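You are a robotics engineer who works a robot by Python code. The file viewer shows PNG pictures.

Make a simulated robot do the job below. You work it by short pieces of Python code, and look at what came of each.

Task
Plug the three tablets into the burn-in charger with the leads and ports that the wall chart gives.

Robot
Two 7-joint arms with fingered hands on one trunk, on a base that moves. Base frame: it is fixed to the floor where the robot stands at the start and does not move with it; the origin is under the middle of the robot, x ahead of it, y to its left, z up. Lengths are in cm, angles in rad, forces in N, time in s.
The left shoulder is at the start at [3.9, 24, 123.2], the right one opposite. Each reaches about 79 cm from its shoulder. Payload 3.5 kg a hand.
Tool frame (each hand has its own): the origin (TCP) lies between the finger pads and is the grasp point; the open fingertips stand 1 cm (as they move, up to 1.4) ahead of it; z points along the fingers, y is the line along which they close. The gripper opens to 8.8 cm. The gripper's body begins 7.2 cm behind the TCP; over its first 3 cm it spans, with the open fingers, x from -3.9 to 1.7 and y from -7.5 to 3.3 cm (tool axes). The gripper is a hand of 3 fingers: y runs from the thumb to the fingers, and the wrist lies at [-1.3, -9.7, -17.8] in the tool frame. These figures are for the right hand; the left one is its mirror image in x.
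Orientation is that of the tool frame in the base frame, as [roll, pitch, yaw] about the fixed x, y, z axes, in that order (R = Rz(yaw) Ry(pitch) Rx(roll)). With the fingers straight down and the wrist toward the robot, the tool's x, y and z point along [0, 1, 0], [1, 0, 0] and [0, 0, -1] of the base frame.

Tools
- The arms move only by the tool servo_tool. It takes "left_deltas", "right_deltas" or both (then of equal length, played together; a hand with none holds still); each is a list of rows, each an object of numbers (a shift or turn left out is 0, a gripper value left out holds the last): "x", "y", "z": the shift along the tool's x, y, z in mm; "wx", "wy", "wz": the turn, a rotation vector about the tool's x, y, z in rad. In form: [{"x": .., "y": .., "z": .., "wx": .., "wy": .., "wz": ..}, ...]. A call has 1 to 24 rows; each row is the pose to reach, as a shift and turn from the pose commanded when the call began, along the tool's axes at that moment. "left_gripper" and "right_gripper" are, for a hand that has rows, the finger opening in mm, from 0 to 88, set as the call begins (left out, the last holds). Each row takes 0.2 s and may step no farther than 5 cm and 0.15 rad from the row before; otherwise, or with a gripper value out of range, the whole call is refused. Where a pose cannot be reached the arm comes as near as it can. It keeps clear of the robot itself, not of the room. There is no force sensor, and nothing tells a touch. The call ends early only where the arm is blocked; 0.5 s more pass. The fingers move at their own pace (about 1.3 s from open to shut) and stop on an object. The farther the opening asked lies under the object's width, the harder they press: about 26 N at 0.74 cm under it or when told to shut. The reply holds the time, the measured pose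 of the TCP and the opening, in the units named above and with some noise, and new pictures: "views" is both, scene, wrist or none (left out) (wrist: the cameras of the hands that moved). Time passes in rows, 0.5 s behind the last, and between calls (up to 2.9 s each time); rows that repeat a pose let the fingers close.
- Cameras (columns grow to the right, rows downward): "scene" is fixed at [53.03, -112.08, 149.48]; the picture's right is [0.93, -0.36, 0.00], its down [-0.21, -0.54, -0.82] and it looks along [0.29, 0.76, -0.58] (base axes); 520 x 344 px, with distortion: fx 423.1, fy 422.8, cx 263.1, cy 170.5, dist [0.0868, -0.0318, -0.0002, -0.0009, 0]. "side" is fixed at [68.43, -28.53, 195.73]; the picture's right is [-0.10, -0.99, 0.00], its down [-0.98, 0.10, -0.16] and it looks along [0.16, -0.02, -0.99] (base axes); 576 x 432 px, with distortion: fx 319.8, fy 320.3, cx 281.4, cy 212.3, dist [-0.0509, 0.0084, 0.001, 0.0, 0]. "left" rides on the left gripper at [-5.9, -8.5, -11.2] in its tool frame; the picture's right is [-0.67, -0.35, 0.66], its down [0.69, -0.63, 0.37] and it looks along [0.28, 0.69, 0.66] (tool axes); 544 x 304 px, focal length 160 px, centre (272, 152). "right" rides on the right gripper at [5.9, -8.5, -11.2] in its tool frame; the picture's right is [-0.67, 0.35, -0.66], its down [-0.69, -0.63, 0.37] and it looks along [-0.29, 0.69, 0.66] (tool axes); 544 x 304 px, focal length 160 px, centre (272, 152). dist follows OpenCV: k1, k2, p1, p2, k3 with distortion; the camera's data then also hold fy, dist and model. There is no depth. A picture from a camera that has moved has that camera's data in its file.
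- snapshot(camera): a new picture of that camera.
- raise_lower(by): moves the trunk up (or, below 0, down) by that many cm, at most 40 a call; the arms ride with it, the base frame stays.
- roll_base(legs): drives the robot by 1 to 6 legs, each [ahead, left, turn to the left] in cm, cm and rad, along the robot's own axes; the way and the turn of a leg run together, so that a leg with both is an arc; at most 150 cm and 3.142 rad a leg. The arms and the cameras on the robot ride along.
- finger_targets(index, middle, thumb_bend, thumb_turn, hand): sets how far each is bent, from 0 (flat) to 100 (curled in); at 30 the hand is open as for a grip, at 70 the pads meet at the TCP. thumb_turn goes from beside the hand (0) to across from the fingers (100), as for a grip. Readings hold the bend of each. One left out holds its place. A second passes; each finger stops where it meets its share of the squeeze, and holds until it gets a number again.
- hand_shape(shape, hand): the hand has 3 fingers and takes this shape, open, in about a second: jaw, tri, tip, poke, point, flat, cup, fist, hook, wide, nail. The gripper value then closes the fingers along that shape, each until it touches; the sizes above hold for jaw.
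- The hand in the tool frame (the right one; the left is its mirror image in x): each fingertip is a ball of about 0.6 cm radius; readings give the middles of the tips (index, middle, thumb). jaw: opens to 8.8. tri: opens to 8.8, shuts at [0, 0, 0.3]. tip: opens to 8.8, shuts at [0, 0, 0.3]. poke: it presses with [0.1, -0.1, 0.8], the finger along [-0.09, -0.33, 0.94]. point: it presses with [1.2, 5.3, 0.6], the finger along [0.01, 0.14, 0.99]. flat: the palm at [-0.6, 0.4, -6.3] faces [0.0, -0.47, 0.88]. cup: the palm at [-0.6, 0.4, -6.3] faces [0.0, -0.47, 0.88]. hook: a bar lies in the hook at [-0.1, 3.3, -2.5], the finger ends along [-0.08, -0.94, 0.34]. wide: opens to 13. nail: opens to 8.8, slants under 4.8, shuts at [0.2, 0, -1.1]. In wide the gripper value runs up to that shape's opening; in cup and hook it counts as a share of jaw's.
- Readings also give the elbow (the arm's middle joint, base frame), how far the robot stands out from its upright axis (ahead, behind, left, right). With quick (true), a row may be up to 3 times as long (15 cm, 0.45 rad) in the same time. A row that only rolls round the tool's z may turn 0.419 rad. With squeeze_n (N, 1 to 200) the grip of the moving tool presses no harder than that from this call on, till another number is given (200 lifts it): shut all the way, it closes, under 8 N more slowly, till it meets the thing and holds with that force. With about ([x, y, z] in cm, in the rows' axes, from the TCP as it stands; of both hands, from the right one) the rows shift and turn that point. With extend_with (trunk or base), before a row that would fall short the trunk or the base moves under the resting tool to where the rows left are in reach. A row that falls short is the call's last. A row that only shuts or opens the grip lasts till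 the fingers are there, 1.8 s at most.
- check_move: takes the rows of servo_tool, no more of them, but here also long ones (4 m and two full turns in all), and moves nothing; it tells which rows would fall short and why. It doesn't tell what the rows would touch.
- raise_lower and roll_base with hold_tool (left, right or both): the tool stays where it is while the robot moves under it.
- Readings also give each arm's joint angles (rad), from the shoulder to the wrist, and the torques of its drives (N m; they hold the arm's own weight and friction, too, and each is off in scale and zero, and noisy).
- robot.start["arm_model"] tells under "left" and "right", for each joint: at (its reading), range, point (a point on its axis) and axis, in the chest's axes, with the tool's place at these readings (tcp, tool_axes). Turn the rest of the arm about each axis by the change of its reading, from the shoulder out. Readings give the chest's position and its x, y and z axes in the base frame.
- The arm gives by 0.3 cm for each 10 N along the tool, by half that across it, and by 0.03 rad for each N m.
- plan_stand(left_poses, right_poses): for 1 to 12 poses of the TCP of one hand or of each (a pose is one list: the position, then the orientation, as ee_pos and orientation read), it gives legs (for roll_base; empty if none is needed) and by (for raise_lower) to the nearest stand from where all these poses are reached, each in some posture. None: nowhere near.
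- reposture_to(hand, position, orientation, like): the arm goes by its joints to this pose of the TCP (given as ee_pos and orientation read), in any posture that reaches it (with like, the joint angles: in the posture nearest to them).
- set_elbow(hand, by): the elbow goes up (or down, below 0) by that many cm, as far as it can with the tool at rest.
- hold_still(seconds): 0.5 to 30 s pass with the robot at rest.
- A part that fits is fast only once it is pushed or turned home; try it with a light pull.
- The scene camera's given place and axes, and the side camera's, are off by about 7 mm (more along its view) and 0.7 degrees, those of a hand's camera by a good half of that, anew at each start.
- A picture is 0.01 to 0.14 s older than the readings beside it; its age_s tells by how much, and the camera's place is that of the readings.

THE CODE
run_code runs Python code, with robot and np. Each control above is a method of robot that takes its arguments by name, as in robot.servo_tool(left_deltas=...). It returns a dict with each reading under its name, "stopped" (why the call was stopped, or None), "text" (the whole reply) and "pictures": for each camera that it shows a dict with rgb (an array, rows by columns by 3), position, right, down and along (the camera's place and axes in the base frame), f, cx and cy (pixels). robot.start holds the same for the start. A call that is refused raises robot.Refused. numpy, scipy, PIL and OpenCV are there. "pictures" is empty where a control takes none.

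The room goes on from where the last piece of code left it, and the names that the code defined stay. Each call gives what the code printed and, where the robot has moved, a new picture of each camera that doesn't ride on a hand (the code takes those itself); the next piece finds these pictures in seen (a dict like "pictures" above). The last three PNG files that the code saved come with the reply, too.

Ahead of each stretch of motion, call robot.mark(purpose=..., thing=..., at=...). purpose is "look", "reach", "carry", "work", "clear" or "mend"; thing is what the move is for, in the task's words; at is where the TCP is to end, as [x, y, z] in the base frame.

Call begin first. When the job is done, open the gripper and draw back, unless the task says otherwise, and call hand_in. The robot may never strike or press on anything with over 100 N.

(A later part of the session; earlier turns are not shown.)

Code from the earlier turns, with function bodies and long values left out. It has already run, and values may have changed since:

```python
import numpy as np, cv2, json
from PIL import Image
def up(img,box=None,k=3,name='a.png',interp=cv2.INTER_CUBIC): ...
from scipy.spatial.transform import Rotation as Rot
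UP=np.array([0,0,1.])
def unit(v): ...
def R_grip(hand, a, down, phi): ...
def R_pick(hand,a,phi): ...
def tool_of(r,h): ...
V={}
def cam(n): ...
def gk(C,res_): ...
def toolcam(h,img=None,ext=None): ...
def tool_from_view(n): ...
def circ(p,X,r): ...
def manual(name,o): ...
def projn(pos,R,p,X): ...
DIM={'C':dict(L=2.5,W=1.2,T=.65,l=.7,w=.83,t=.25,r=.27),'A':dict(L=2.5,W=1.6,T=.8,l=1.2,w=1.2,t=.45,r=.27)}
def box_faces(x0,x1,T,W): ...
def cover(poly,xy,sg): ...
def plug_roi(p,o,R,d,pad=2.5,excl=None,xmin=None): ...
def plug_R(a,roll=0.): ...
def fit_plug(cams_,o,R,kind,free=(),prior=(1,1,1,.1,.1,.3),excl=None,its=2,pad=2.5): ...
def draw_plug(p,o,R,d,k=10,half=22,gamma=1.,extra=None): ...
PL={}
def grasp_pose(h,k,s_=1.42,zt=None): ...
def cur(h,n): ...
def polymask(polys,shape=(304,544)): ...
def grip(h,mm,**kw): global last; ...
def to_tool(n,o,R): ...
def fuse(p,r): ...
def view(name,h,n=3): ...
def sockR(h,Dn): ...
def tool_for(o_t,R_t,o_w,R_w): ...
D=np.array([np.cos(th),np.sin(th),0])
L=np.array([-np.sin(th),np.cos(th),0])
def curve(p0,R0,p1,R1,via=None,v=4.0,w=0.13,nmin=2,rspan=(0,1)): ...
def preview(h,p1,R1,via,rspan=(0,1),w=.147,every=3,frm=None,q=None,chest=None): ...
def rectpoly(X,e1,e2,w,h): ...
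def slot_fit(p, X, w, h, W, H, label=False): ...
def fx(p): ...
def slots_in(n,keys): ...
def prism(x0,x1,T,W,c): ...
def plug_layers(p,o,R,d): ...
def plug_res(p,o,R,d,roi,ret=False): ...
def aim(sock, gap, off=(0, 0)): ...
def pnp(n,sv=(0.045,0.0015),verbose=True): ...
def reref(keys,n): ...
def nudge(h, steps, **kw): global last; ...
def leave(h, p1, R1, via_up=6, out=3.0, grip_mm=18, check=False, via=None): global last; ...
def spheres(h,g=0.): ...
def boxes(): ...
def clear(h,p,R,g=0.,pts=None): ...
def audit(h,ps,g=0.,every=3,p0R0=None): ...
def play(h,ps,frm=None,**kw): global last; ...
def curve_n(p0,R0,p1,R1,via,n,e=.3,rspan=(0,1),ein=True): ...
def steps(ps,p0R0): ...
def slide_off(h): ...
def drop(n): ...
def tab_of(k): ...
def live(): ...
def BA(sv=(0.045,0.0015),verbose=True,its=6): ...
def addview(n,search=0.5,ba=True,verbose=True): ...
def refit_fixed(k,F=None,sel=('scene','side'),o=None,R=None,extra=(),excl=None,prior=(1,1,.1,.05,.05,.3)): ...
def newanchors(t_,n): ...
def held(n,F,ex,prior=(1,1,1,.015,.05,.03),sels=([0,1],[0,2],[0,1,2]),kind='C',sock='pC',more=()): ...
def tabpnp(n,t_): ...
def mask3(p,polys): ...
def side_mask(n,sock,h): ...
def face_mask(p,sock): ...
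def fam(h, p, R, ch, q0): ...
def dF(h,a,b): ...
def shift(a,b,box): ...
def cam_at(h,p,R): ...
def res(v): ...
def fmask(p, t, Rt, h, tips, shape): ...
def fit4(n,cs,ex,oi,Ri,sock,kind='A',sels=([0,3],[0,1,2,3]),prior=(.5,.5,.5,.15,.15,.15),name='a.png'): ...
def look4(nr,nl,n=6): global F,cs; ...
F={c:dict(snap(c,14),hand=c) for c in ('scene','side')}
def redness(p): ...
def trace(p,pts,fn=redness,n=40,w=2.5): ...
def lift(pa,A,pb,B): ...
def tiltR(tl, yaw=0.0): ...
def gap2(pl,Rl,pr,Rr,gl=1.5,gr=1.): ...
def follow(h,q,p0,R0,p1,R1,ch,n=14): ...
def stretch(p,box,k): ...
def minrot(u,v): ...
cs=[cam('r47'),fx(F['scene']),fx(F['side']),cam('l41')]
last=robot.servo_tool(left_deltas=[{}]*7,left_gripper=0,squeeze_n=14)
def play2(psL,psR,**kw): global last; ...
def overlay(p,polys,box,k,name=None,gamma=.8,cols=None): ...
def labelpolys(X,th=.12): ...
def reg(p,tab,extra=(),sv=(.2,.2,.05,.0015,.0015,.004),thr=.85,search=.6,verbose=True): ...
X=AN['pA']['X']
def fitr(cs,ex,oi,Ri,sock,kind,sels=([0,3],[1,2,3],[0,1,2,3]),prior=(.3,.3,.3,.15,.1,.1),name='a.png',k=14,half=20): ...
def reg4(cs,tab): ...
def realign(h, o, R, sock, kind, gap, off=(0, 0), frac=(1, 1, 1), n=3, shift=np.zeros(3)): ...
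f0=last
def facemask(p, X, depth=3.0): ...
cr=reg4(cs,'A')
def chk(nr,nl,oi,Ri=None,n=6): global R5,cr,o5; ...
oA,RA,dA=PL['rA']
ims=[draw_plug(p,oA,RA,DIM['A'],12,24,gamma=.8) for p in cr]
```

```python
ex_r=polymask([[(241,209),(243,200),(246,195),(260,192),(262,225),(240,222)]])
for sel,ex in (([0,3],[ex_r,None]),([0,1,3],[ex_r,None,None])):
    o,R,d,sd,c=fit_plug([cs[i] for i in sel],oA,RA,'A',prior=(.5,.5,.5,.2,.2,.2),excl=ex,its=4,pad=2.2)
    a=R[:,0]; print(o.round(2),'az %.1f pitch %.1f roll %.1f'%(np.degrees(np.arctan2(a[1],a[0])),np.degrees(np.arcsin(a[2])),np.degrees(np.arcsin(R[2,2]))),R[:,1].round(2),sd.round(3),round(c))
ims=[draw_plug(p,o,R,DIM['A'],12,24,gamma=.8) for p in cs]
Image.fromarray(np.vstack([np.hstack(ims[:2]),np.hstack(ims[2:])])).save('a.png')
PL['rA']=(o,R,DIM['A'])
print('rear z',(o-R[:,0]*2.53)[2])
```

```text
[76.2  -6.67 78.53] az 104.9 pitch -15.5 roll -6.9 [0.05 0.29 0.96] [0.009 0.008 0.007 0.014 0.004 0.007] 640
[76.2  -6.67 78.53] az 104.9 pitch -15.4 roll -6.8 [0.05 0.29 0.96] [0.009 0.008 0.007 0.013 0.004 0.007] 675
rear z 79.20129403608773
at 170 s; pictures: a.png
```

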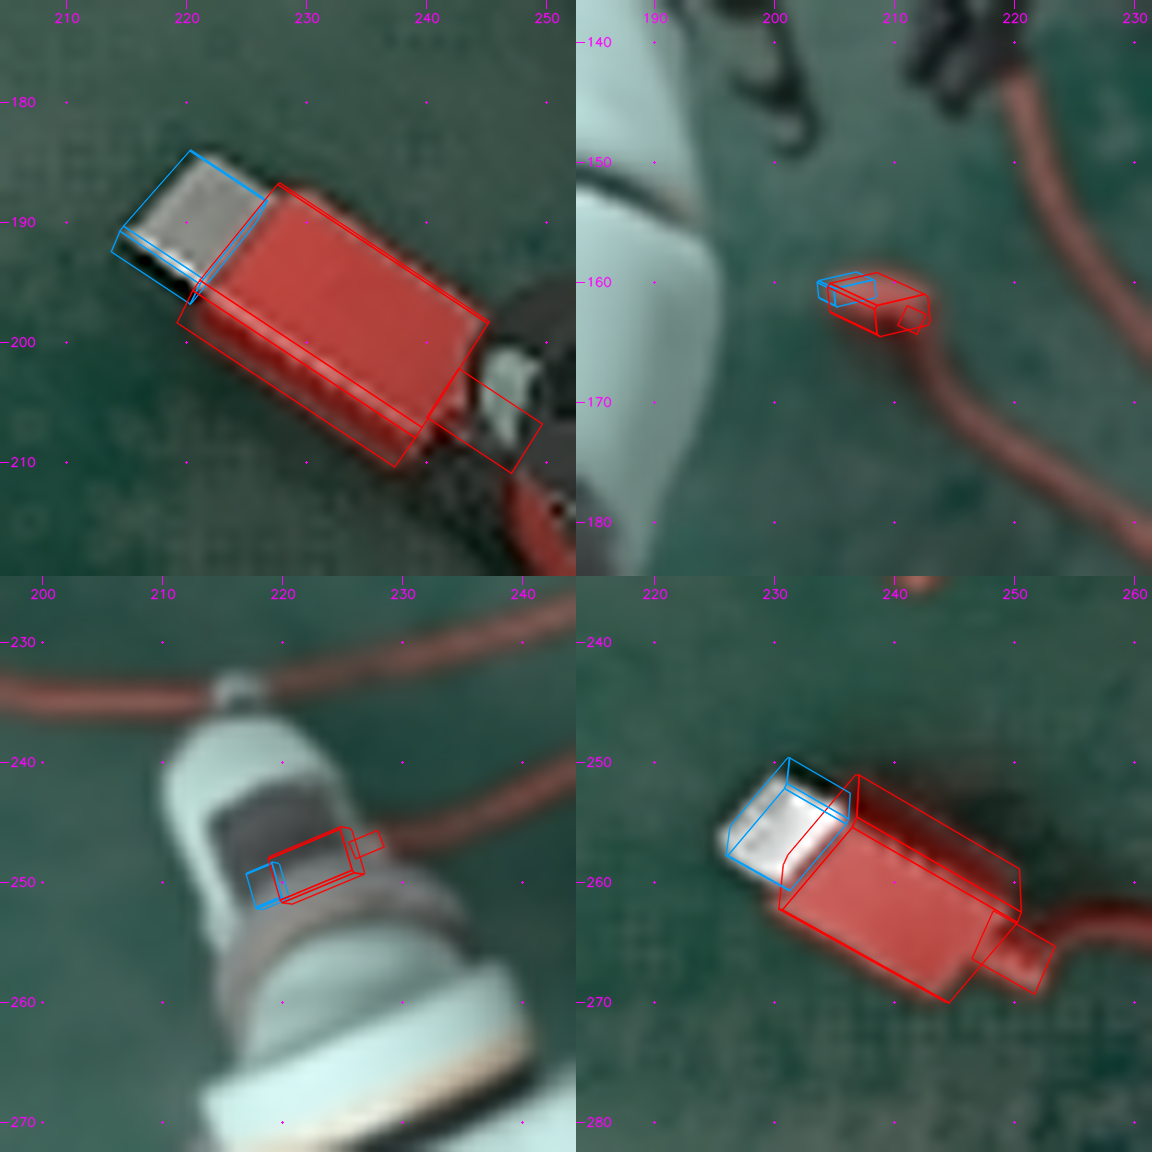

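```python
oA,RA,_=PL['rA']; a=RA[:,0]; nrm=RA[:,1]*np.sign(RA[2,1])
flatn=unit(UP-(UP@a)*a); nn=unit(nrm*.6+flatn*.4)
Rg=R_grip('right',a,-nn,np.radians(10)); G=oA-a*1.27; pg=G-Rg[:,2]*.3
# use the right camera's own view of the plug for the hand-relative aim
t,Rt=tool_from_view('r62'); pr,Rr=tool_of(last,'right'); print('fused-read',(t-pr).round(2))
print(pg.round(2),Rot.from_matrix(Rg).as_euler('xyz').round(3))
tips=np.array([[.54,1.72,.3],[-.84,1.78,.36],[0,-1.85,.24]]); print((pg+tips@Rg.T).round(2))
pl,Rl=tool_of(last,'left')
pLw=np.array([82.5,19.,88.]); RLw=Rot.from_rotvec(-D*.15).as_matrix()@Rl
psL=[(pl+D*.05,Rl),(pl-D*.05+L*.2,Rl),(pl-D*.3+L*1.3,Rl),(pl-D*.7+L*3+UP*.1,Rl)]
psL+=curve_n(psL[-1][0],Rl,pLw,RLw,[psL[-1][0]+L*4+UP*.6-D*1.2],7,e=.6,ein=False)
psR=curve_n(pr,Rr,pg,Rg,[pg+UP*4.],len(psL),e=.7,rspan=(0,.7))
print(steps(psL,(pl,Rl)),steps(psR,(pr,Rr)))
audit('left',psL,2.,every=2); audit('right',psR,2.4,every=4)
# later draw
u=unit([-.36,.93,0]); Rd=R_pick('right',u,np.radians(10))
print([gap2(pLw,RLw,pg+u*s_+UP*2.5,Rd,2,1.5)[0] for s_ in (0,6,12,19)])
```

```text
fused-read [-0.03  0.01  0.02]
[76.53 -7.82 79.16] [-3.07   0.095  1.818]
[[78.05 -6.92 78.69]
 [78.44 -8.25 78.76]
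 [74.73 -8.28 79.06]]
(np.float64(2.44), 0.029) (np.float64(0.79), 0.037)
1 [88.3  3.7 82.7] {'tray': (0.0, 3), 'charger': (58.6, 2), 'table': (1.2, 6)} elb [57. 32. 88.] [ 0.75  0.42 -0.37  1.6   1.4  -1.54  2.88] 0.0
3 [87.6  6.4 82.8] {'tray': (0.7, 3), 'charger': (61.4, 2), 'table': (1.3, 6)} elb [56. 34. 88.] [ 0.71  0.48 -0.34  1.65  1.45 -1.56  2.87] 0.0
5 [86.2 10.  83.8] {'tray': (1.9, 3), 'charger': (65.2, 2), 'table': (2.1, 6)} elb [54. 36. 88.] [ 0.63  0.55 -0.26  1.72  1.56 -1.56  2.82] 0.0
7 [84.5 14.2 85.6] {'tray': (3.5, 0), 'charger': (69.6, 2), 'table': (3.8, 6)} elb [52. 39. 88.] [ 0.55  0.64 -0.17  1.79  1.7  -1.57  2.78] 0.0
9 [83.  17.8 87.4] {'tray': (6.4, 0), 'charger': (73.4, 2), 'table': (5.4, 6)} elb [50. 42. 89.] [ 0.48  0.72 -0.09  1.83  1.82 -1.59  2.75] 0.0
10 [82.5 19.  88. ] {'tray': (7.7, 0), 'charger': (74.7, 2), 'table': (6.0, 6)} elb [49. 43. 90.] [ 0.46  0.75 -0.06  1.84  1.87 -1.6   2.74] 0.0
11 every row is in reach
3 [76.6 -7.9 83.7] {'tray': (9.3, 6), 'charger': (31.4, 16), 'table': (4.7, 1)} elb [ 61. -39.  95.] [ 0.96  0.72 -0.89  2.13  1.16 -1.86  1.63] 0.0
7 [76.5 -7.8 80.7] {'tray': (9.1, 6), 'charger': (31.8, 16), 'table': (1.6, 0)} elb [ 61. -37.  94.] [ 0.97  0.65 -0.97  2.06  1.12 -1.96  1.69] 0.01
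10 [76.5 -7.8 79.2] {'tray': (9.1, 6), 'charger': (32.0, 16), 'table': (0.1, 0)} elb [ 60. -37.  94.] [ 0.95  0.65 -0.99  2.04  1.06 -1.91  1.67] 0.0
11 every row is in reach
[np.float64(23.7), np.float64(18.6), np.float64(14.1), np.float64(10.6)]
at 170 s; pictures: scene, side
```

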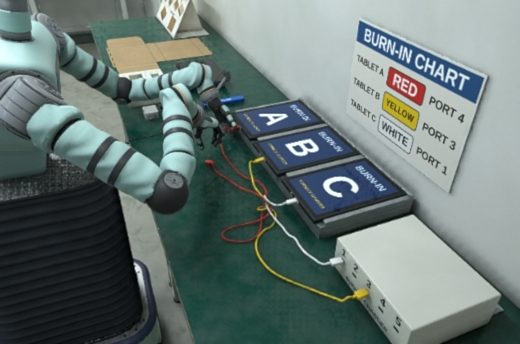

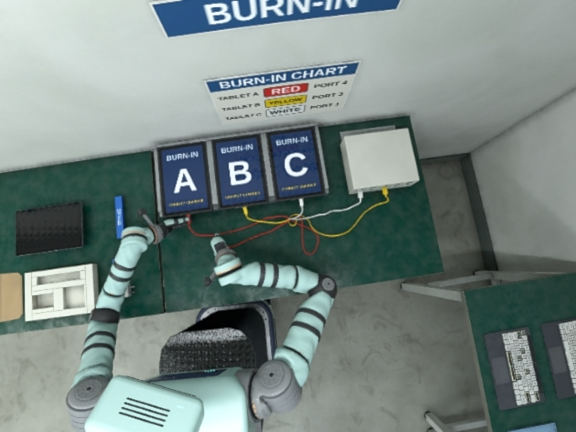

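```python
pLw=np.array([81.5,18.,92.]); RLw=Rot.from_rotvec(D*.22).as_matrix()@Rl
print(Rot.from_matrix(RLw).as_euler('xyz').round(2))
psL=[(pl+D*.05,Rl),(pl-D*.05+L*.2,Rl),(pl-D*.3+L*1.3,Rl),(pl-D*.7+L*3+UP*.2,Rl)]
psL+=curve_n(psL[-1][0],Rl,pLw,RLw,[psL[-1][0]+L*3+UP*2.5-D*1.2],7,e=.6,ein=False,rspan=(.2,1))
print(steps(psL,(pl,Rl))); audit('left',psL,2.,every=2)
robot.mark(purpose='reach',thing='red lead large plug',at=[float(x) for x in pg])
play2(psL,psR,left_gripper=20,right_gripper=24)
look4('r63','l57',6)
ims=[draw_plug(p,oA,RA,DIM['A'],7,40,gamma=.8) for p in cs]
Image.fromarray(np.vstack([np.hstack(ims[:2]),np.hstack(ims[2:])])).save('a.png')
up(np.vstack([V['l57']['rgb'],V['r63']['rgb']]),None,2,'b.png')
```

```text
[-2.02  0.2  -2.89]
(np.float64(2.71), 0.048)
1 [88.3  3.7 82.7] {'tray': (0.0, 3), 'charger': (58.6, 2), 'table': (1.2, 6)} elb [57. 32. 88.] [ 0.75  0.42 -0.37  1.6   1.4  -1.54  2.88] 0.0
3 [87.6  6.4 82.9] {'tray': (0.7, 3), 'charger': (61.4, 2), 'table': (1.4, 6)} elb [56. 34. 88.] [ 0.71  0.48 -0.34  1.65  1.45 -1.56  2.87] 0.0
5 [86.1  9.4 85.4] {'tray': (2.1, 3), 'charger': (64.4, 2), 'table': (3.2, 16)} elb [55. 32. 87.] [ 0.66  0.41 -0.15  1.76  1.5  -1.87  2.95] 0.02
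7 [84.1 13.3 88.4] {'tray': (4.8, 3), 'charger': (68.4, 2), 'table': (2.8, 16)} elb [55. 15. 86.] [ 0.76 -0.23  0.51  1.92  1.42 -2.81  2.95] 1.65
9 [82.2 16.8 91.1] {'tray': (8.7, 0), 'charger': (72.2, 2), 'table': (1.7, 16)} elb [54. 18. 85.] [ 0.7  -0.15  0.47  2.04  1.49 -2.81  2.95] 5.11
10 [81.5 18.  92. ] {'tray': (10.2, 0), 'charger': (73.5, 2), 'table': (1.4, 16)} elb [53. 19. 85.] [ 0.67 -0.12  0.47  2.07  1.53 -2.81  2.95] 6.22
11 every row is in reach
t 173.5 stopped None left [81.45, 17.77, 91.86] [-2.015, 0.202, -2.885] gap 1.85 tips [[-0.47, 1.53, 0.47], [1.06, 1.64, 0.41], [0.12, -1.72, 0.29]] 
  q [1.115, 1.395, -0.96, 2.056, 1.84, -1.138, 3.007] tau [9.08, 6.49, 5.42, 0.04, -0.09, 0.19, 0.05] elbow [54.11, 49.39, 110.51] chest [33.34, -0.58, 110.89]
  err [-0.05 -0.23 -0.14] [-0.003 -0.003  0.002]
t 173.5 stopped None right [76.39, -7.49, 79.21] [-3.076, 0.093, 1.814] gap 2.58 tips [[0.57, 1.83, 0.25], [-0.84, 1.9, 0.36], [-0.01, -1.84, 0.2]] 
  q [0.948, 0.648, -0.991, 2.053, 1.061, -1.923, 1.677] tau [11.38, 3.68, 5.4, 2.82, 0.09, 0.05, 0.09] elbow [60.22, -36.87, 93.62] chest [33.34, -0.58, 110.89]
  err [-0.14  0.33  0.05] [ 0.003 -0.006 -0.003]
at 173 s; pictures: scene, side, a.png, b.png
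```

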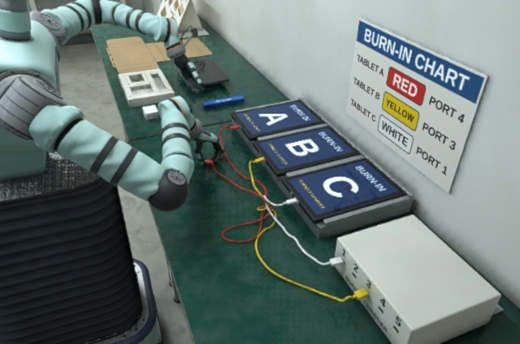

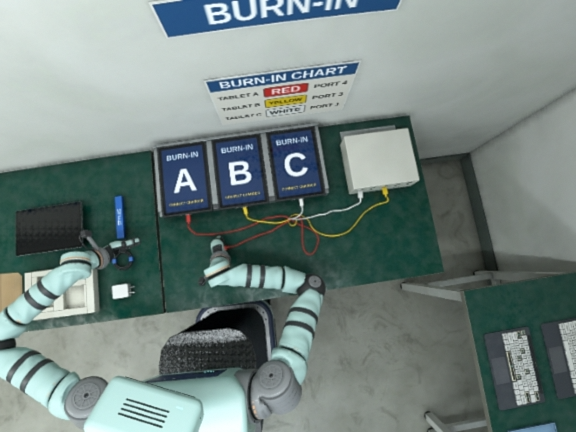

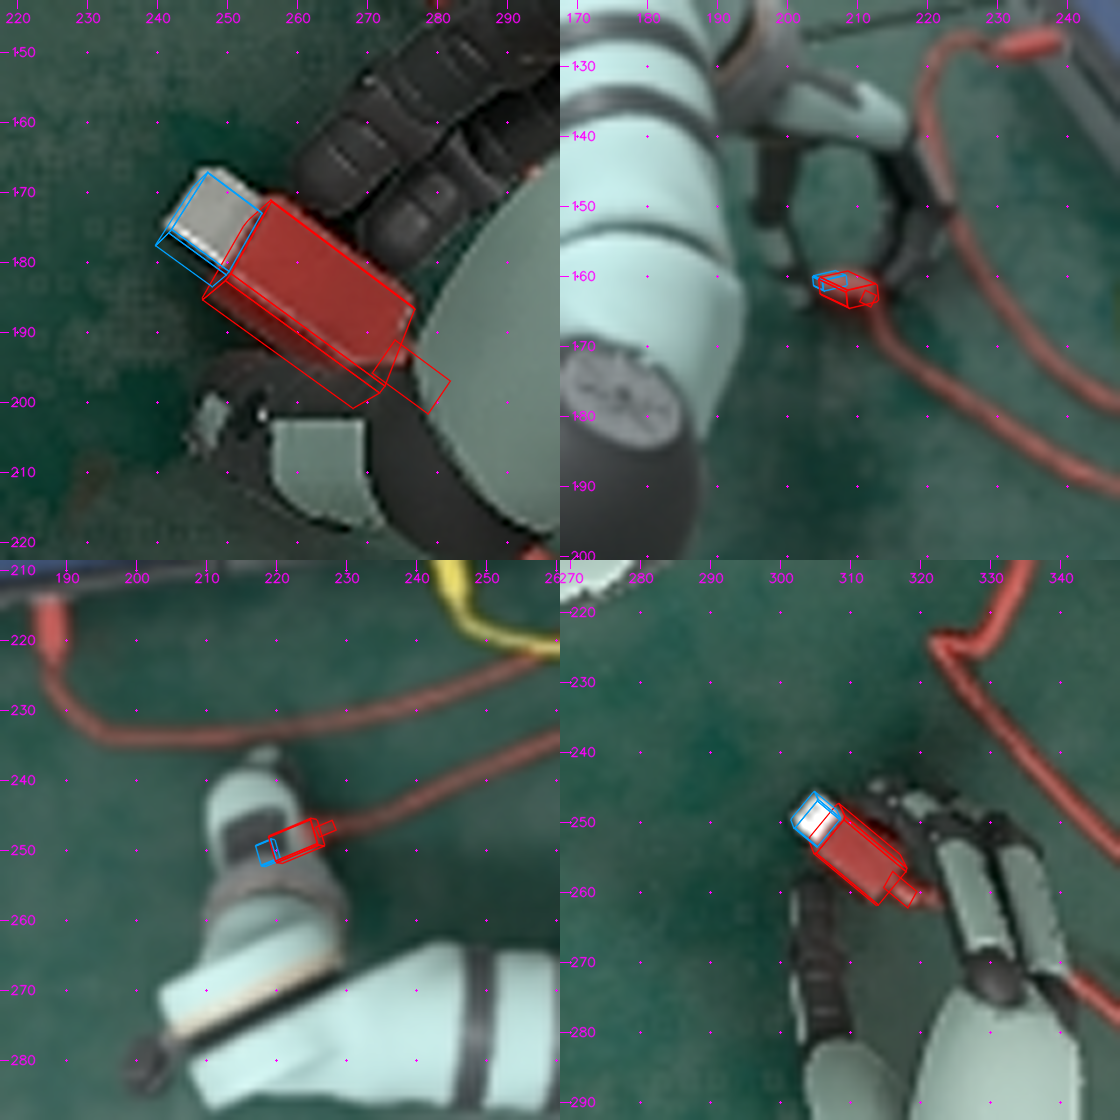

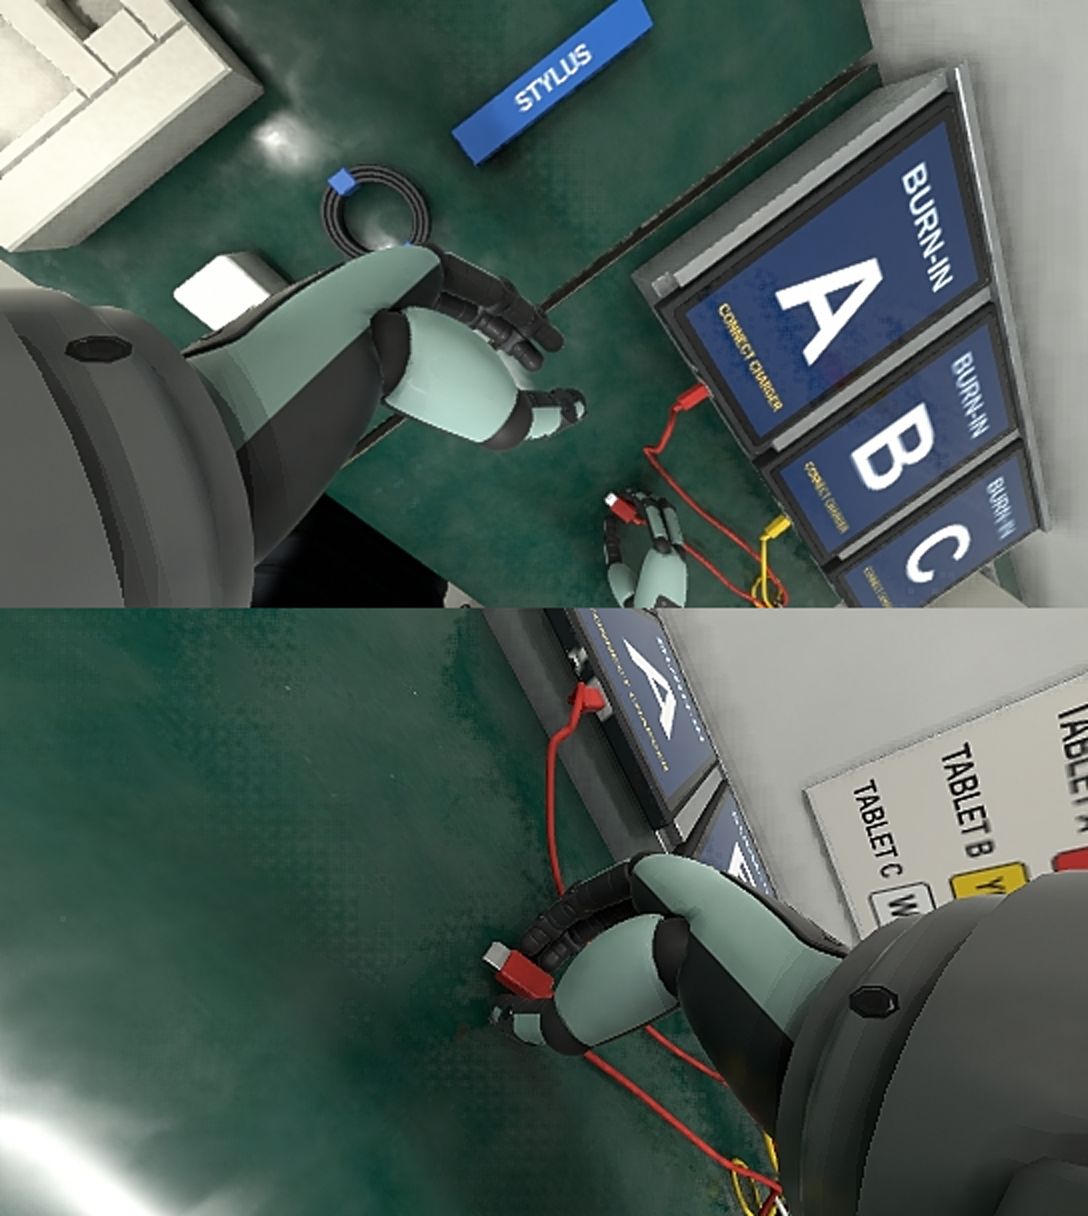

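```python
ex_r=polymask([[(243,196),(254,192),(262,194),(270,194.5),(277,193),(279,183),(290,168),(300,215),(243,222)],[(259,160),(275,160),(285,175),(276,181),(270,177),(268,173),(262,172)]])
o,R,d,sd,c=fit_plug([cs[0],cs[1],cs[3]],oA,RA,'A',prior=(.3,.3,.3,.1,.1,.1),excl=[ex_r,None,None],its=3,pad=2.2)
a=R[:,0]; print(o.round(2),'az %.1f pitch %.1f roll %.1f'%(np.degrees(np.arctan2(a[1],a[0])),np.degrees(np.arcsin(a[2])),np.degrees(np.arcsin(R[2,2]))),sd.round(3))
ot,Rt_=to_tool('r63',o,R); print(ot.round(2),Rt_.round(2))
tips=np.array(last['right_fingertips']); print('tips in plug frame (along, thick, wide)\n',((tips-ot)@Rt_).round(2))
Gt=ot-Rt_[:,0]*1.27; dt=Gt-np.array([0,0,.3]); t,Rt=tool_from_view('r63'); print('shift tool',dt.round(2),'world',(Rt@dt).round(2), 'tip z',(t+(tips+dt)@Rt.T)[:,2].round(2))
draw=draw_plug(cs[0],o,R,d,14,30,gamma=.7); Image.fromarray(draw).save('a.png')
```

```text
[76.28 -6.58 78.49] az 104.5 pitch -16.7 roll 5.4 [0.008 0.016 0.011 0.021 0.006 0.01 ]
[1.06 0.13 0.63] [[ 0.98  0.2   0.03]
 [ 0.01 -0.16  0.99]
 [ 0.2  -0.97 -0.16]]
tips in plug frame (along, thick, wide)
 [[-0.55 -0.01  1.73]
 [-1.91 -0.4   1.74]
 [-1.15  0.52 -1.9 ]]
shift tool [-0.18  0.12  0.08] world [ 0.16 -0.16 -0.07] tip z [78.74 78.76 79.08]
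at 173 s; pictures: a.png
```

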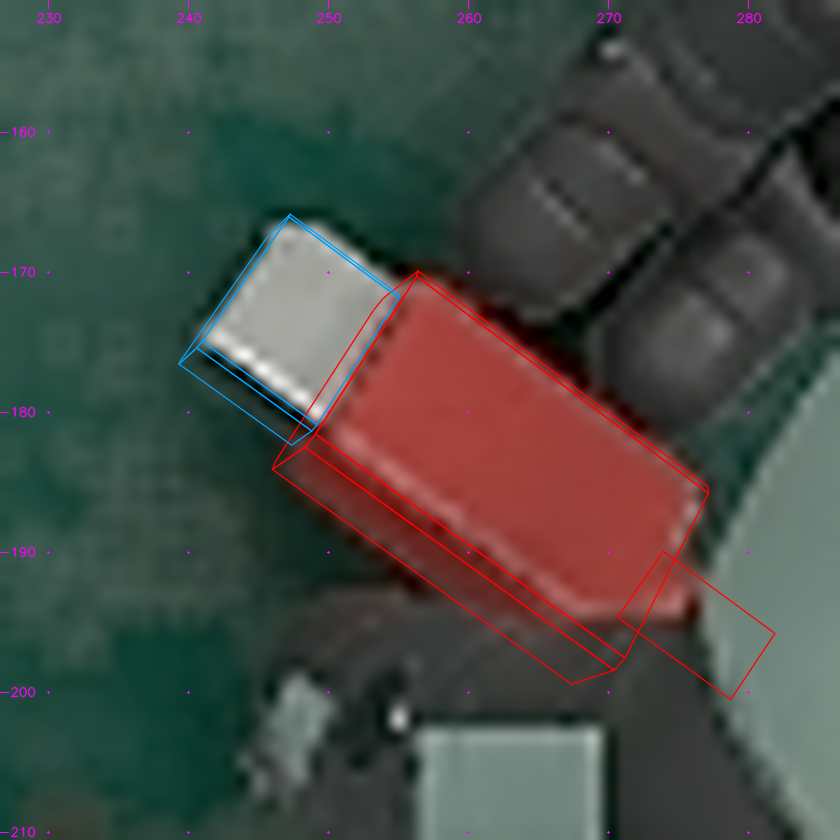

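```python
ex_r62=polymask([[(241,209),(243,200),(246,195),(260,192),(262,225),(240,222)]])
for cc,ee in (([cam('r62'),cam('l56'),cam('l57')],[ex_r62,None,None]),([cam('r62'),cam('l56'),cam('r63'),cam('l57')],[ex_r62,None,ex_r,None]),([cam('r51'),cam('l45')],[ex_r62,polymask([[(243,222),(252,205),(262,205),(250,232)]])])):
  for r0 in (-.12,.12):
    Ri=RA@Rot.from_rotvec([r0+.12*np.sign(RA[2,1])*(-1),0,0]).as_matrix()
    o,R,d,sd,c=fit_plug(cc,oA,Ri,'A',prior=(.3,.3,.3,.2,.1,.1),excl=ee,its=3,pad=2.2)
    a=R[:,0]; print(o.round(2),'az %.1f pitch %.1f roll %.1f'%(np.degrees(np.arctan2(a[1],a[0])),np.degrees(np.arcsin(a[2])),np.degrees(np.arcsin(R[2,2]))),sd[3].round(3),round(c))
```

```text
[76.2  -6.64 78.5 ] az 104.9 pitch -15.5 roll -7.6 0.014 826
[76.2  -6.64 78.5 ] az 104.9 pitch -15.5 roll -7.7 0.014 827
[76.23 -6.6  78.53] az 104.9 pitch -16.7 roll -2.2 0.009 1366
[76.24 -6.56 78.57] az 104.0 pitch -15.4 roll -3.7 0.009 1299
[76.27 -6.73 78.38] az 104.6 pitch -16.5 roll -6.6 0.015 631
[76.27 -6.74 78.38] az 104.6 pitch -16.5 roll -6.6 0.015 629
at 173 s; pictures: none, as the robot has not moved
```

```python
oA=np.array([76.25,-6.6,78.52]); 
pr,Rr=tool_of(last,'right'); t,Rt=tool_from_view('r63')
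Rg2=R_grip('right',RA[:,0],-nn,np.radians(6)); pg2=oA-RA[:,0]*1.25-Rg2[:,2]*.3
print((pg2-t).round(2),(pg2+tips@Rg2.T)[:,2].round(2))
play('right',[(pr+(pg2-t),Rg2@Rt.T@Rr)],right_gripper=20)
grip('right',0,squeeze_n=12)
look4('r64','l58',6)
ims=[draw_plug(p,oA,RA,DIM['A'],9,30,gamma=.8) for p in cs]
Image.fromarray(np.vstack([np.hstack(ims[:2]),np.hstack(ims[2:])])).save('a.png')
```

```text
[ 0.13 -0.14 -0.08] [78.68 78.79 79.08]
t 174.1 stopped None right [76.56, -7.86, 79.06] [-3.069, 0.162, 1.827] gap 2.16 tips [[0.52, 1.34, 0.19], [-0.95, 1.61, 0.26], [-0.05, -1.08, 0.13]] 
  q [0.972, 0.623, -1.018, 2.035, 1.08, -2.004, 1.693] tau [11.29, 3.17, 5.31, 2.53, 0.0, 0.2, 0.15] elbow [60.93, -35.6, 93.89] chest [33.36, -0.55, 110.88]
  err [ 0.04 -0.23 -0.07] [ 0.003 -0.     0.007]
t 175.3 stopped None right [76.72, -7.9, 79.18] [-3.071, 0.162, 1.825] gap 0.94 tips [[0.51, 1.09, 0.37], [-1.05, 1.13, 0.29], [-0.02, -1.38, 0.31]] 
  q [0.974, 0.621, -1.016, 2.035, 1.08, -2.005, 1.695] tau [10.13, 3.63, 4.73, 2.69, 0.51, 0.41, 0.07] elbow [60.93, -35.6, 93.89] chest [33.35, -0.58, 110.89]
at 175 s; pictures: scene, side, a.png
```

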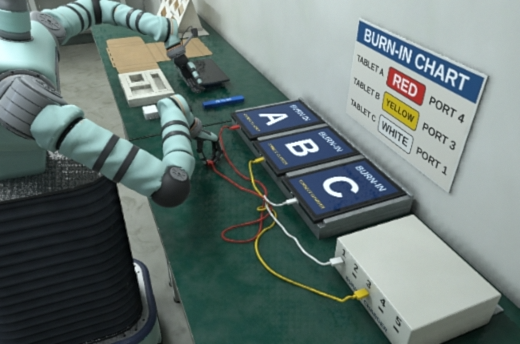

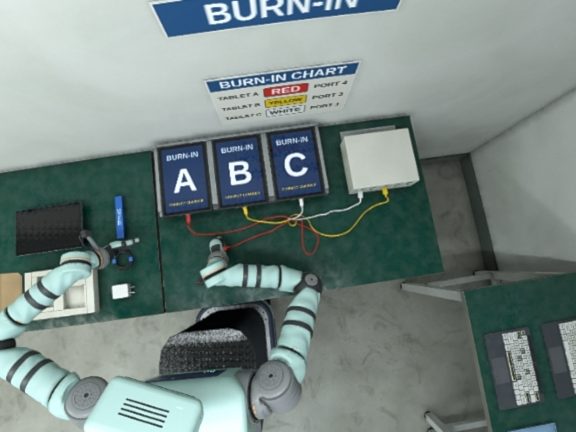

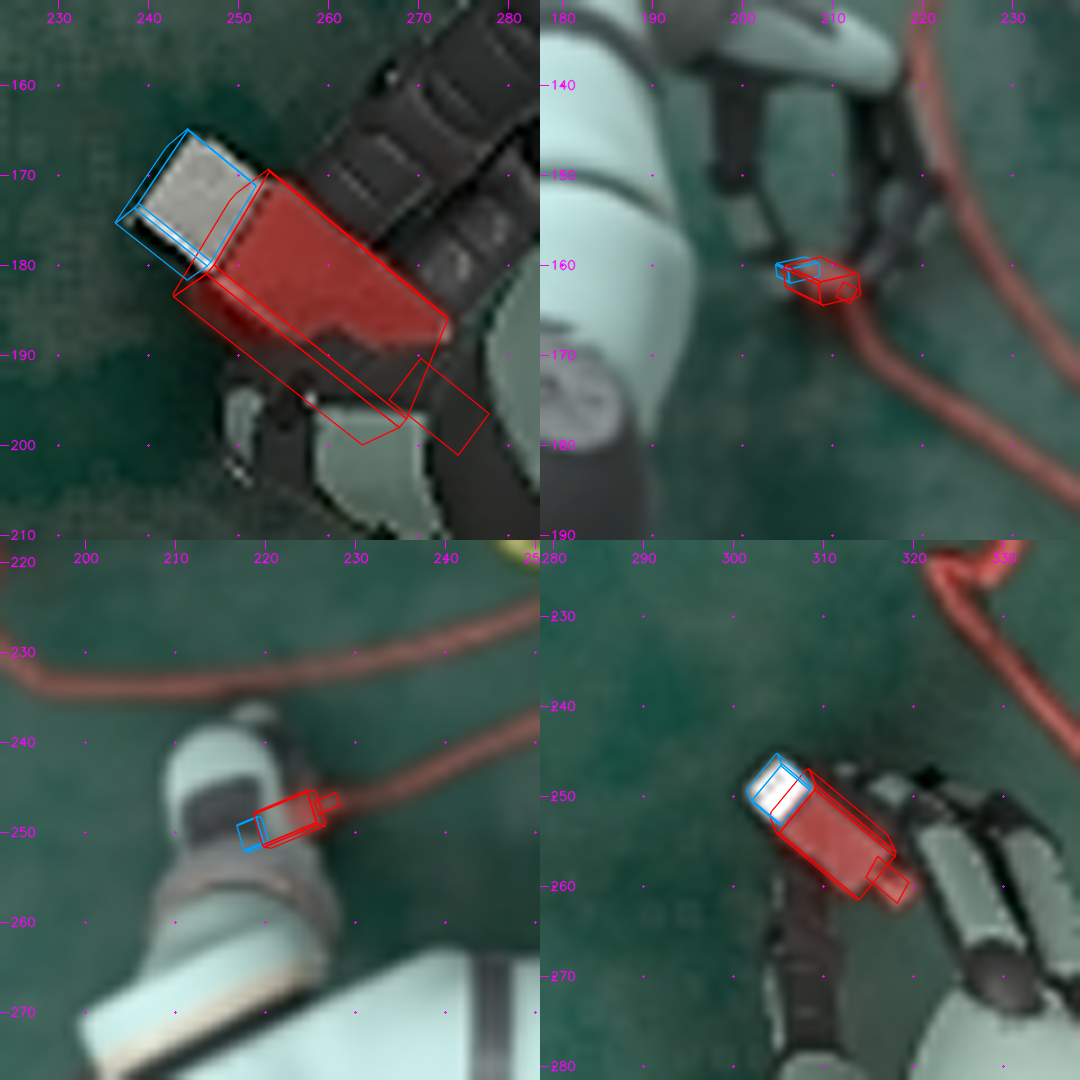

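```python
exRA=polymask([[(244,190),(250,188.5),(256,188.5),(259,185.5),(266,188.5),(274,187.5),(279,180),(300,170),(300,215),(243,222)],[(257,168),(266,158),(290,165),(277,186),(273.5,184.5),(266,178),(258,172)]])
o,R,d,sd,c=fit_plug([cs[0],cs[1],cs[3]],oA,RA,'A',prior=(.3,.3,.3,.1,.1,.1),excl=[exRA,None,None],its=3,pad=2.2)
if R[2,1]>0: R=R@np.diag([1,-1,-1.])
o_t,R_t=to_tool('r64',o,R); print(o_t.round(2),R_t.round(2))
tips=np.array(last['right_fingertips']); print(((tips-o_t)@R_t).round(2))
def flatR(az,pitch=0.): 
    a=np.array([np.cos(az)*np.cos(pitch),np.sin(az)*np.cos(pitch),np.sin(pitch)]); y=-unit(UP-(UP@a)*a); return np.stack([a,y,np.cross(a,y)],1)
K=np.array([85,-32,81.5]); u=unit([-.33,.94,0]); az=np.arctan2(u[1],u[0])
pr,Rr=tool_of(last,'right'); f0=last
p1,R1=tool_for(o_t,R_t,np.r_[o[:2],81.3]+u*9,flatR(az))
ps=curve_n(pr,Rr,p1,R1,[pr+UP*2.2,p1-u*5],12,e=.5,rspan=(.1,.7)); print(steps(ps,(pr,Rr))); audit('right',ps,1.5,every=4)
F0={c:F[c] for c in F}
robot.mark(purpose='carry',thing='red lead large plug: draw slack from the tangle',at=[float(x) for x in p1])
play('right',ps)
print(dF('right',f0,last))
look4('r65','l59',4)
up(np.hstack([F0['side']['rgb'][170:280,170:410],]),None,4,'a.png'); up(F['side']['rgb'][170:280,170:410],None,4,'b.png')
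t,Rt=tool_from_view('r65')
ims=[draw_plug(p,t+Rt@o_t,Rt@R_t,DIM['A'],9,30,gamma=.8) for p in cs]
Image.fromarray(np.vstack([np.hstack(ims[:2]),np.hstack(ims[2:])])).save('c.png')
```

```text
[ 1.35 -0.12  0.46] [[ 0.99 -0.11 -0.  ]
 [ 0.    0.06 -1.  ]
 [ 0.11  0.99  0.06]]
[[-0.84  0.07 -1.21]
 [-2.4   0.16 -1.25]
 [-1.39 -0.08  1.25]]
(np.float64(1.21), 0.05)
3 [76.4 -7.  80.6] {'tray': (9.4, 6), 'charger': (32.0, 16), 'table': (1.6, 0)} elb [ 61. -37.  94.] [ 0.97  0.65 -0.97  2.06  1.11 -1.92  1.65] 0.0
7 [75.2 -3.2 81.5] {'tray': (10.4, 6), 'charger': (32.4, 16), 'table': (2.4, 1)} elb [ 60. -36.  93.] [ 0.94  0.62 -0.92  2.07  1.1  -1.75  1.58] 0.0
11 [73.9  0.6 81.6] {'tray': (11.6, 6), 'charger': (33.4, 16), 'table': (2.5, 1)} elb [ 61. -33.  93.] [ 0.98  0.51 -0.97  2.04  1.09 -1.83  1.68] 0.01
12 every row is in reach
t 178.2 stopped None right [73.7, 0.8, 81.53] [-3.081, -0.101, 1.902] gap 1.01 tips [[0.42, 1.15, 0.41], [-0.96, 1.13, 0.37], [-0.02, -1.38, 0.31]] 
  q [0.979, 0.494, -0.976, 2.042, 1.084, -1.861, 1.693] tau [11.96, 2.43, 6.03, 3.56, -0.14, 0.45, 0.09] elbow [61.45, -32.46, 92.44] chest [33.36, -0.57, 110.89]
  err [-0.19  0.21 -0.08] [-0.005 -0.003 -0.004]
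[1.9 1.5 3.8]
at 178 s; pictures: scene, side, a.png, b.png, c.png
```

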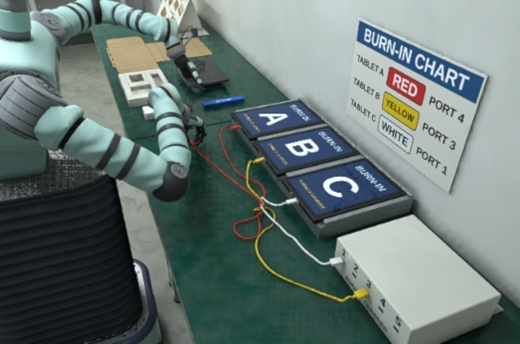

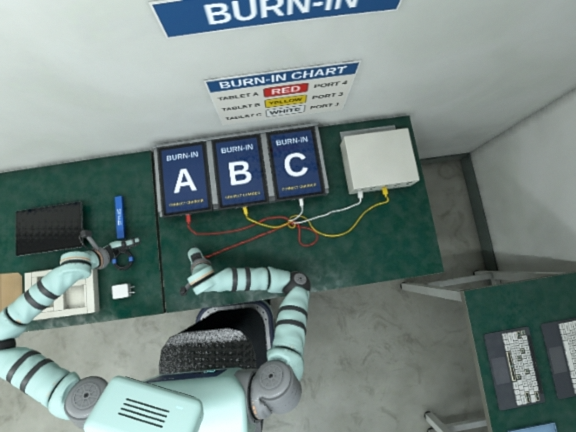

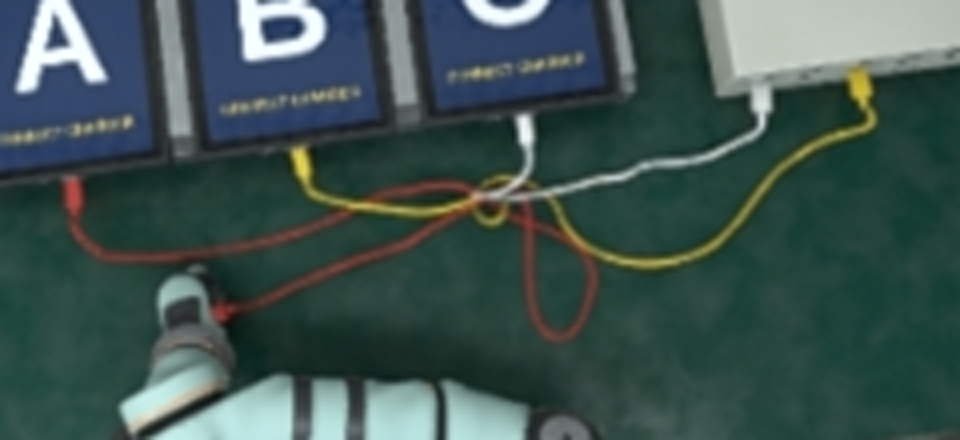

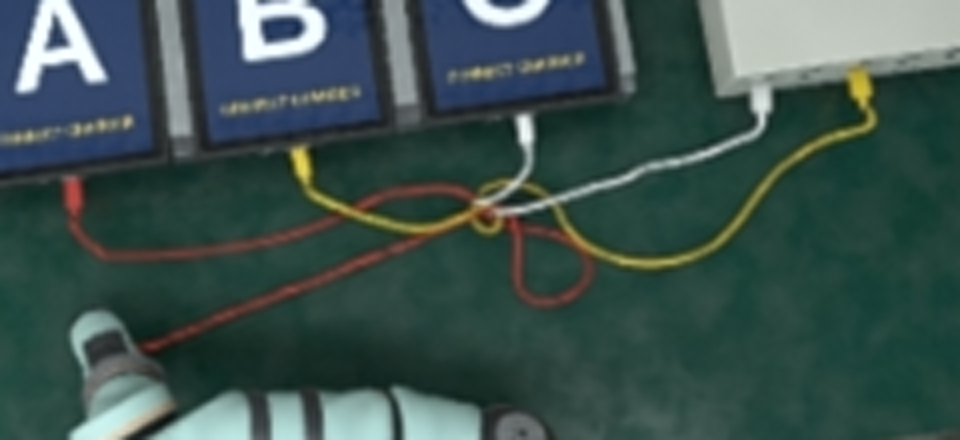

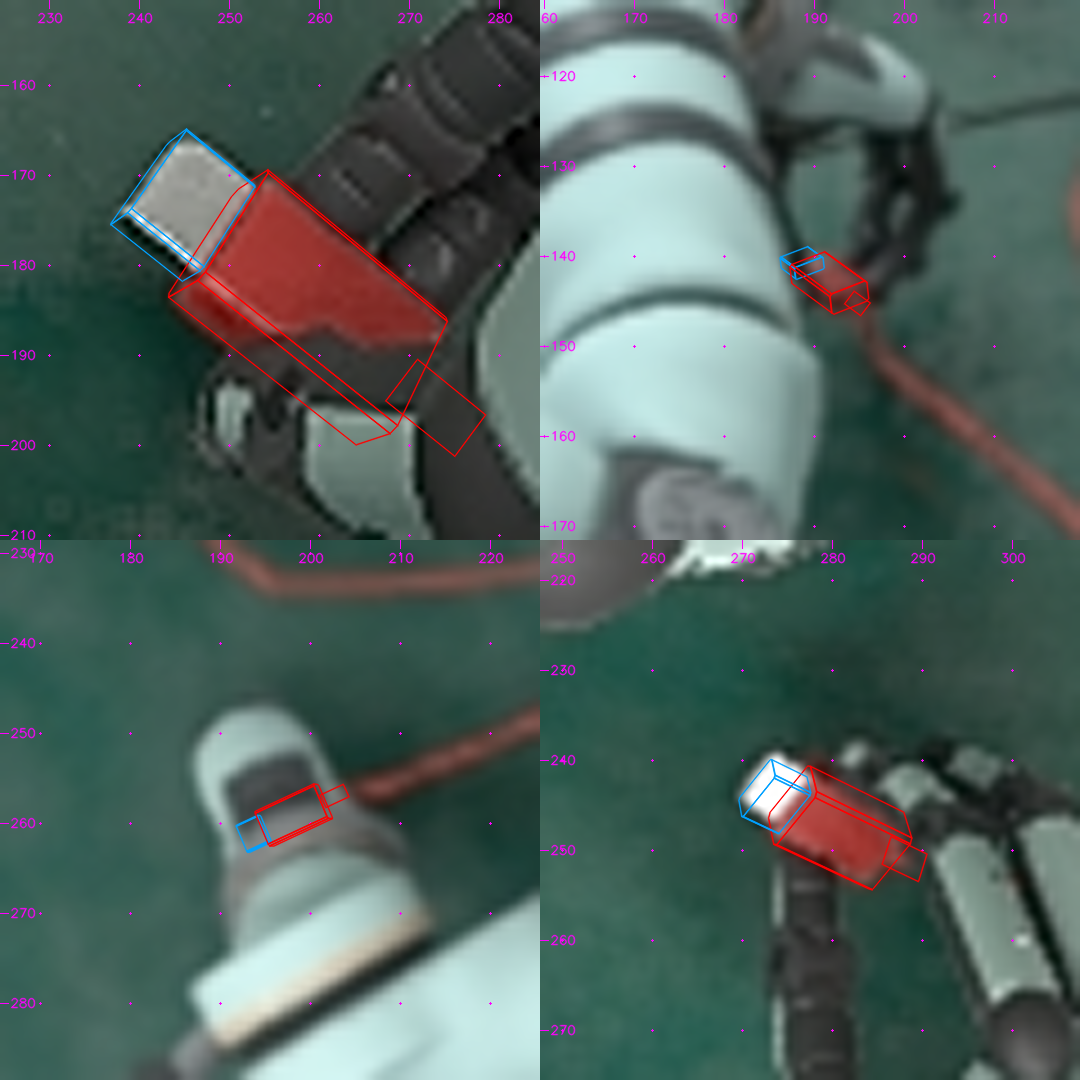

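```python
pr,Rr=tool_of(last,'right'); f1=last
u2=unit([-.12,.99,0]); p1=pr+u2*9.; R1=Rot.from_rotvec(-UP*.08).as_matrix()@Rr
pl,Rl=tool_of(last,'left'); print(gap2(pl,Rl,p1,R1,2,1.5))
ps=curve_n(pr,Rr,p1,R1,[],10,e=.5); audit('right',ps,1.5,every=5)
assert gap2(pl,Rl,p1,R1,2,1.5)[0]>4
F0={c:F[c] for c in F}
robot.mark(purpose='carry',thing='red lead large plug: draw slack from the tangle',at=[float(x) for x in p1])
play('right',ps)
print(dF('right',f1,last))
look4('r66','l60',6)
up(np.vstack([F0['side']['rgb'][170:280,170:410],F['side']['rgb'][170:280,170:410]]),None,4,'a.png')
up(F['scene']['rgb'][140:310,200:380],None,6,'b.png')
up(np.vstack([V['l60']['rgb'],V['r66']['rgb']]),None,2,'c.png')
```

```text
(np.float64(7.8), (np.int64(1), np.int64(7)))
4 [73.2  5.3 81.5] {'tray': (12.1, 6), 'charger': (35.9, 16), 'table': (2.5, 1)} elb [ 62. -28.  92.] [ 1.02  0.35 -1.02  1.94  1.06 -1.94  1.8 ] 0.0
9 [72.6  9.7 81.5] {'tray': (12.6, 6), 'charger': (39.0, 16), 'table': (2.5, 1)} elb [ 63. -23.  92.] [ 1.07  0.2  -1.05  1.82  1.03 -1.99  1.89] 0.01
10 every row is in reach
t 181.3 stopped None right [72.6, 9.63, 81.31] [-3.074, -0.107, 1.83] gap 1.02 tips [[0.55, 1.12, 0.29], [-0.96, 1.13, 0.37], [-0.02, -1.38, 0.31]] 
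  q [1.079, 0.211, -1.052, 1.829, 1.044, -1.983, 1.892] tau [12.5, -0.02, 5.87, 3.16, -0.16, 0.22, 0.13] elbow [62.65, -23.17, 92.23] chest [33.32, -0.51, 110.92]
  err [-0.02 -0.1  -0.22] [0.004 0.008 0.009]
[-0.2  1.2  0.7]
at 181 s; pictures: scene, side, a.png, b.png, c.png
```

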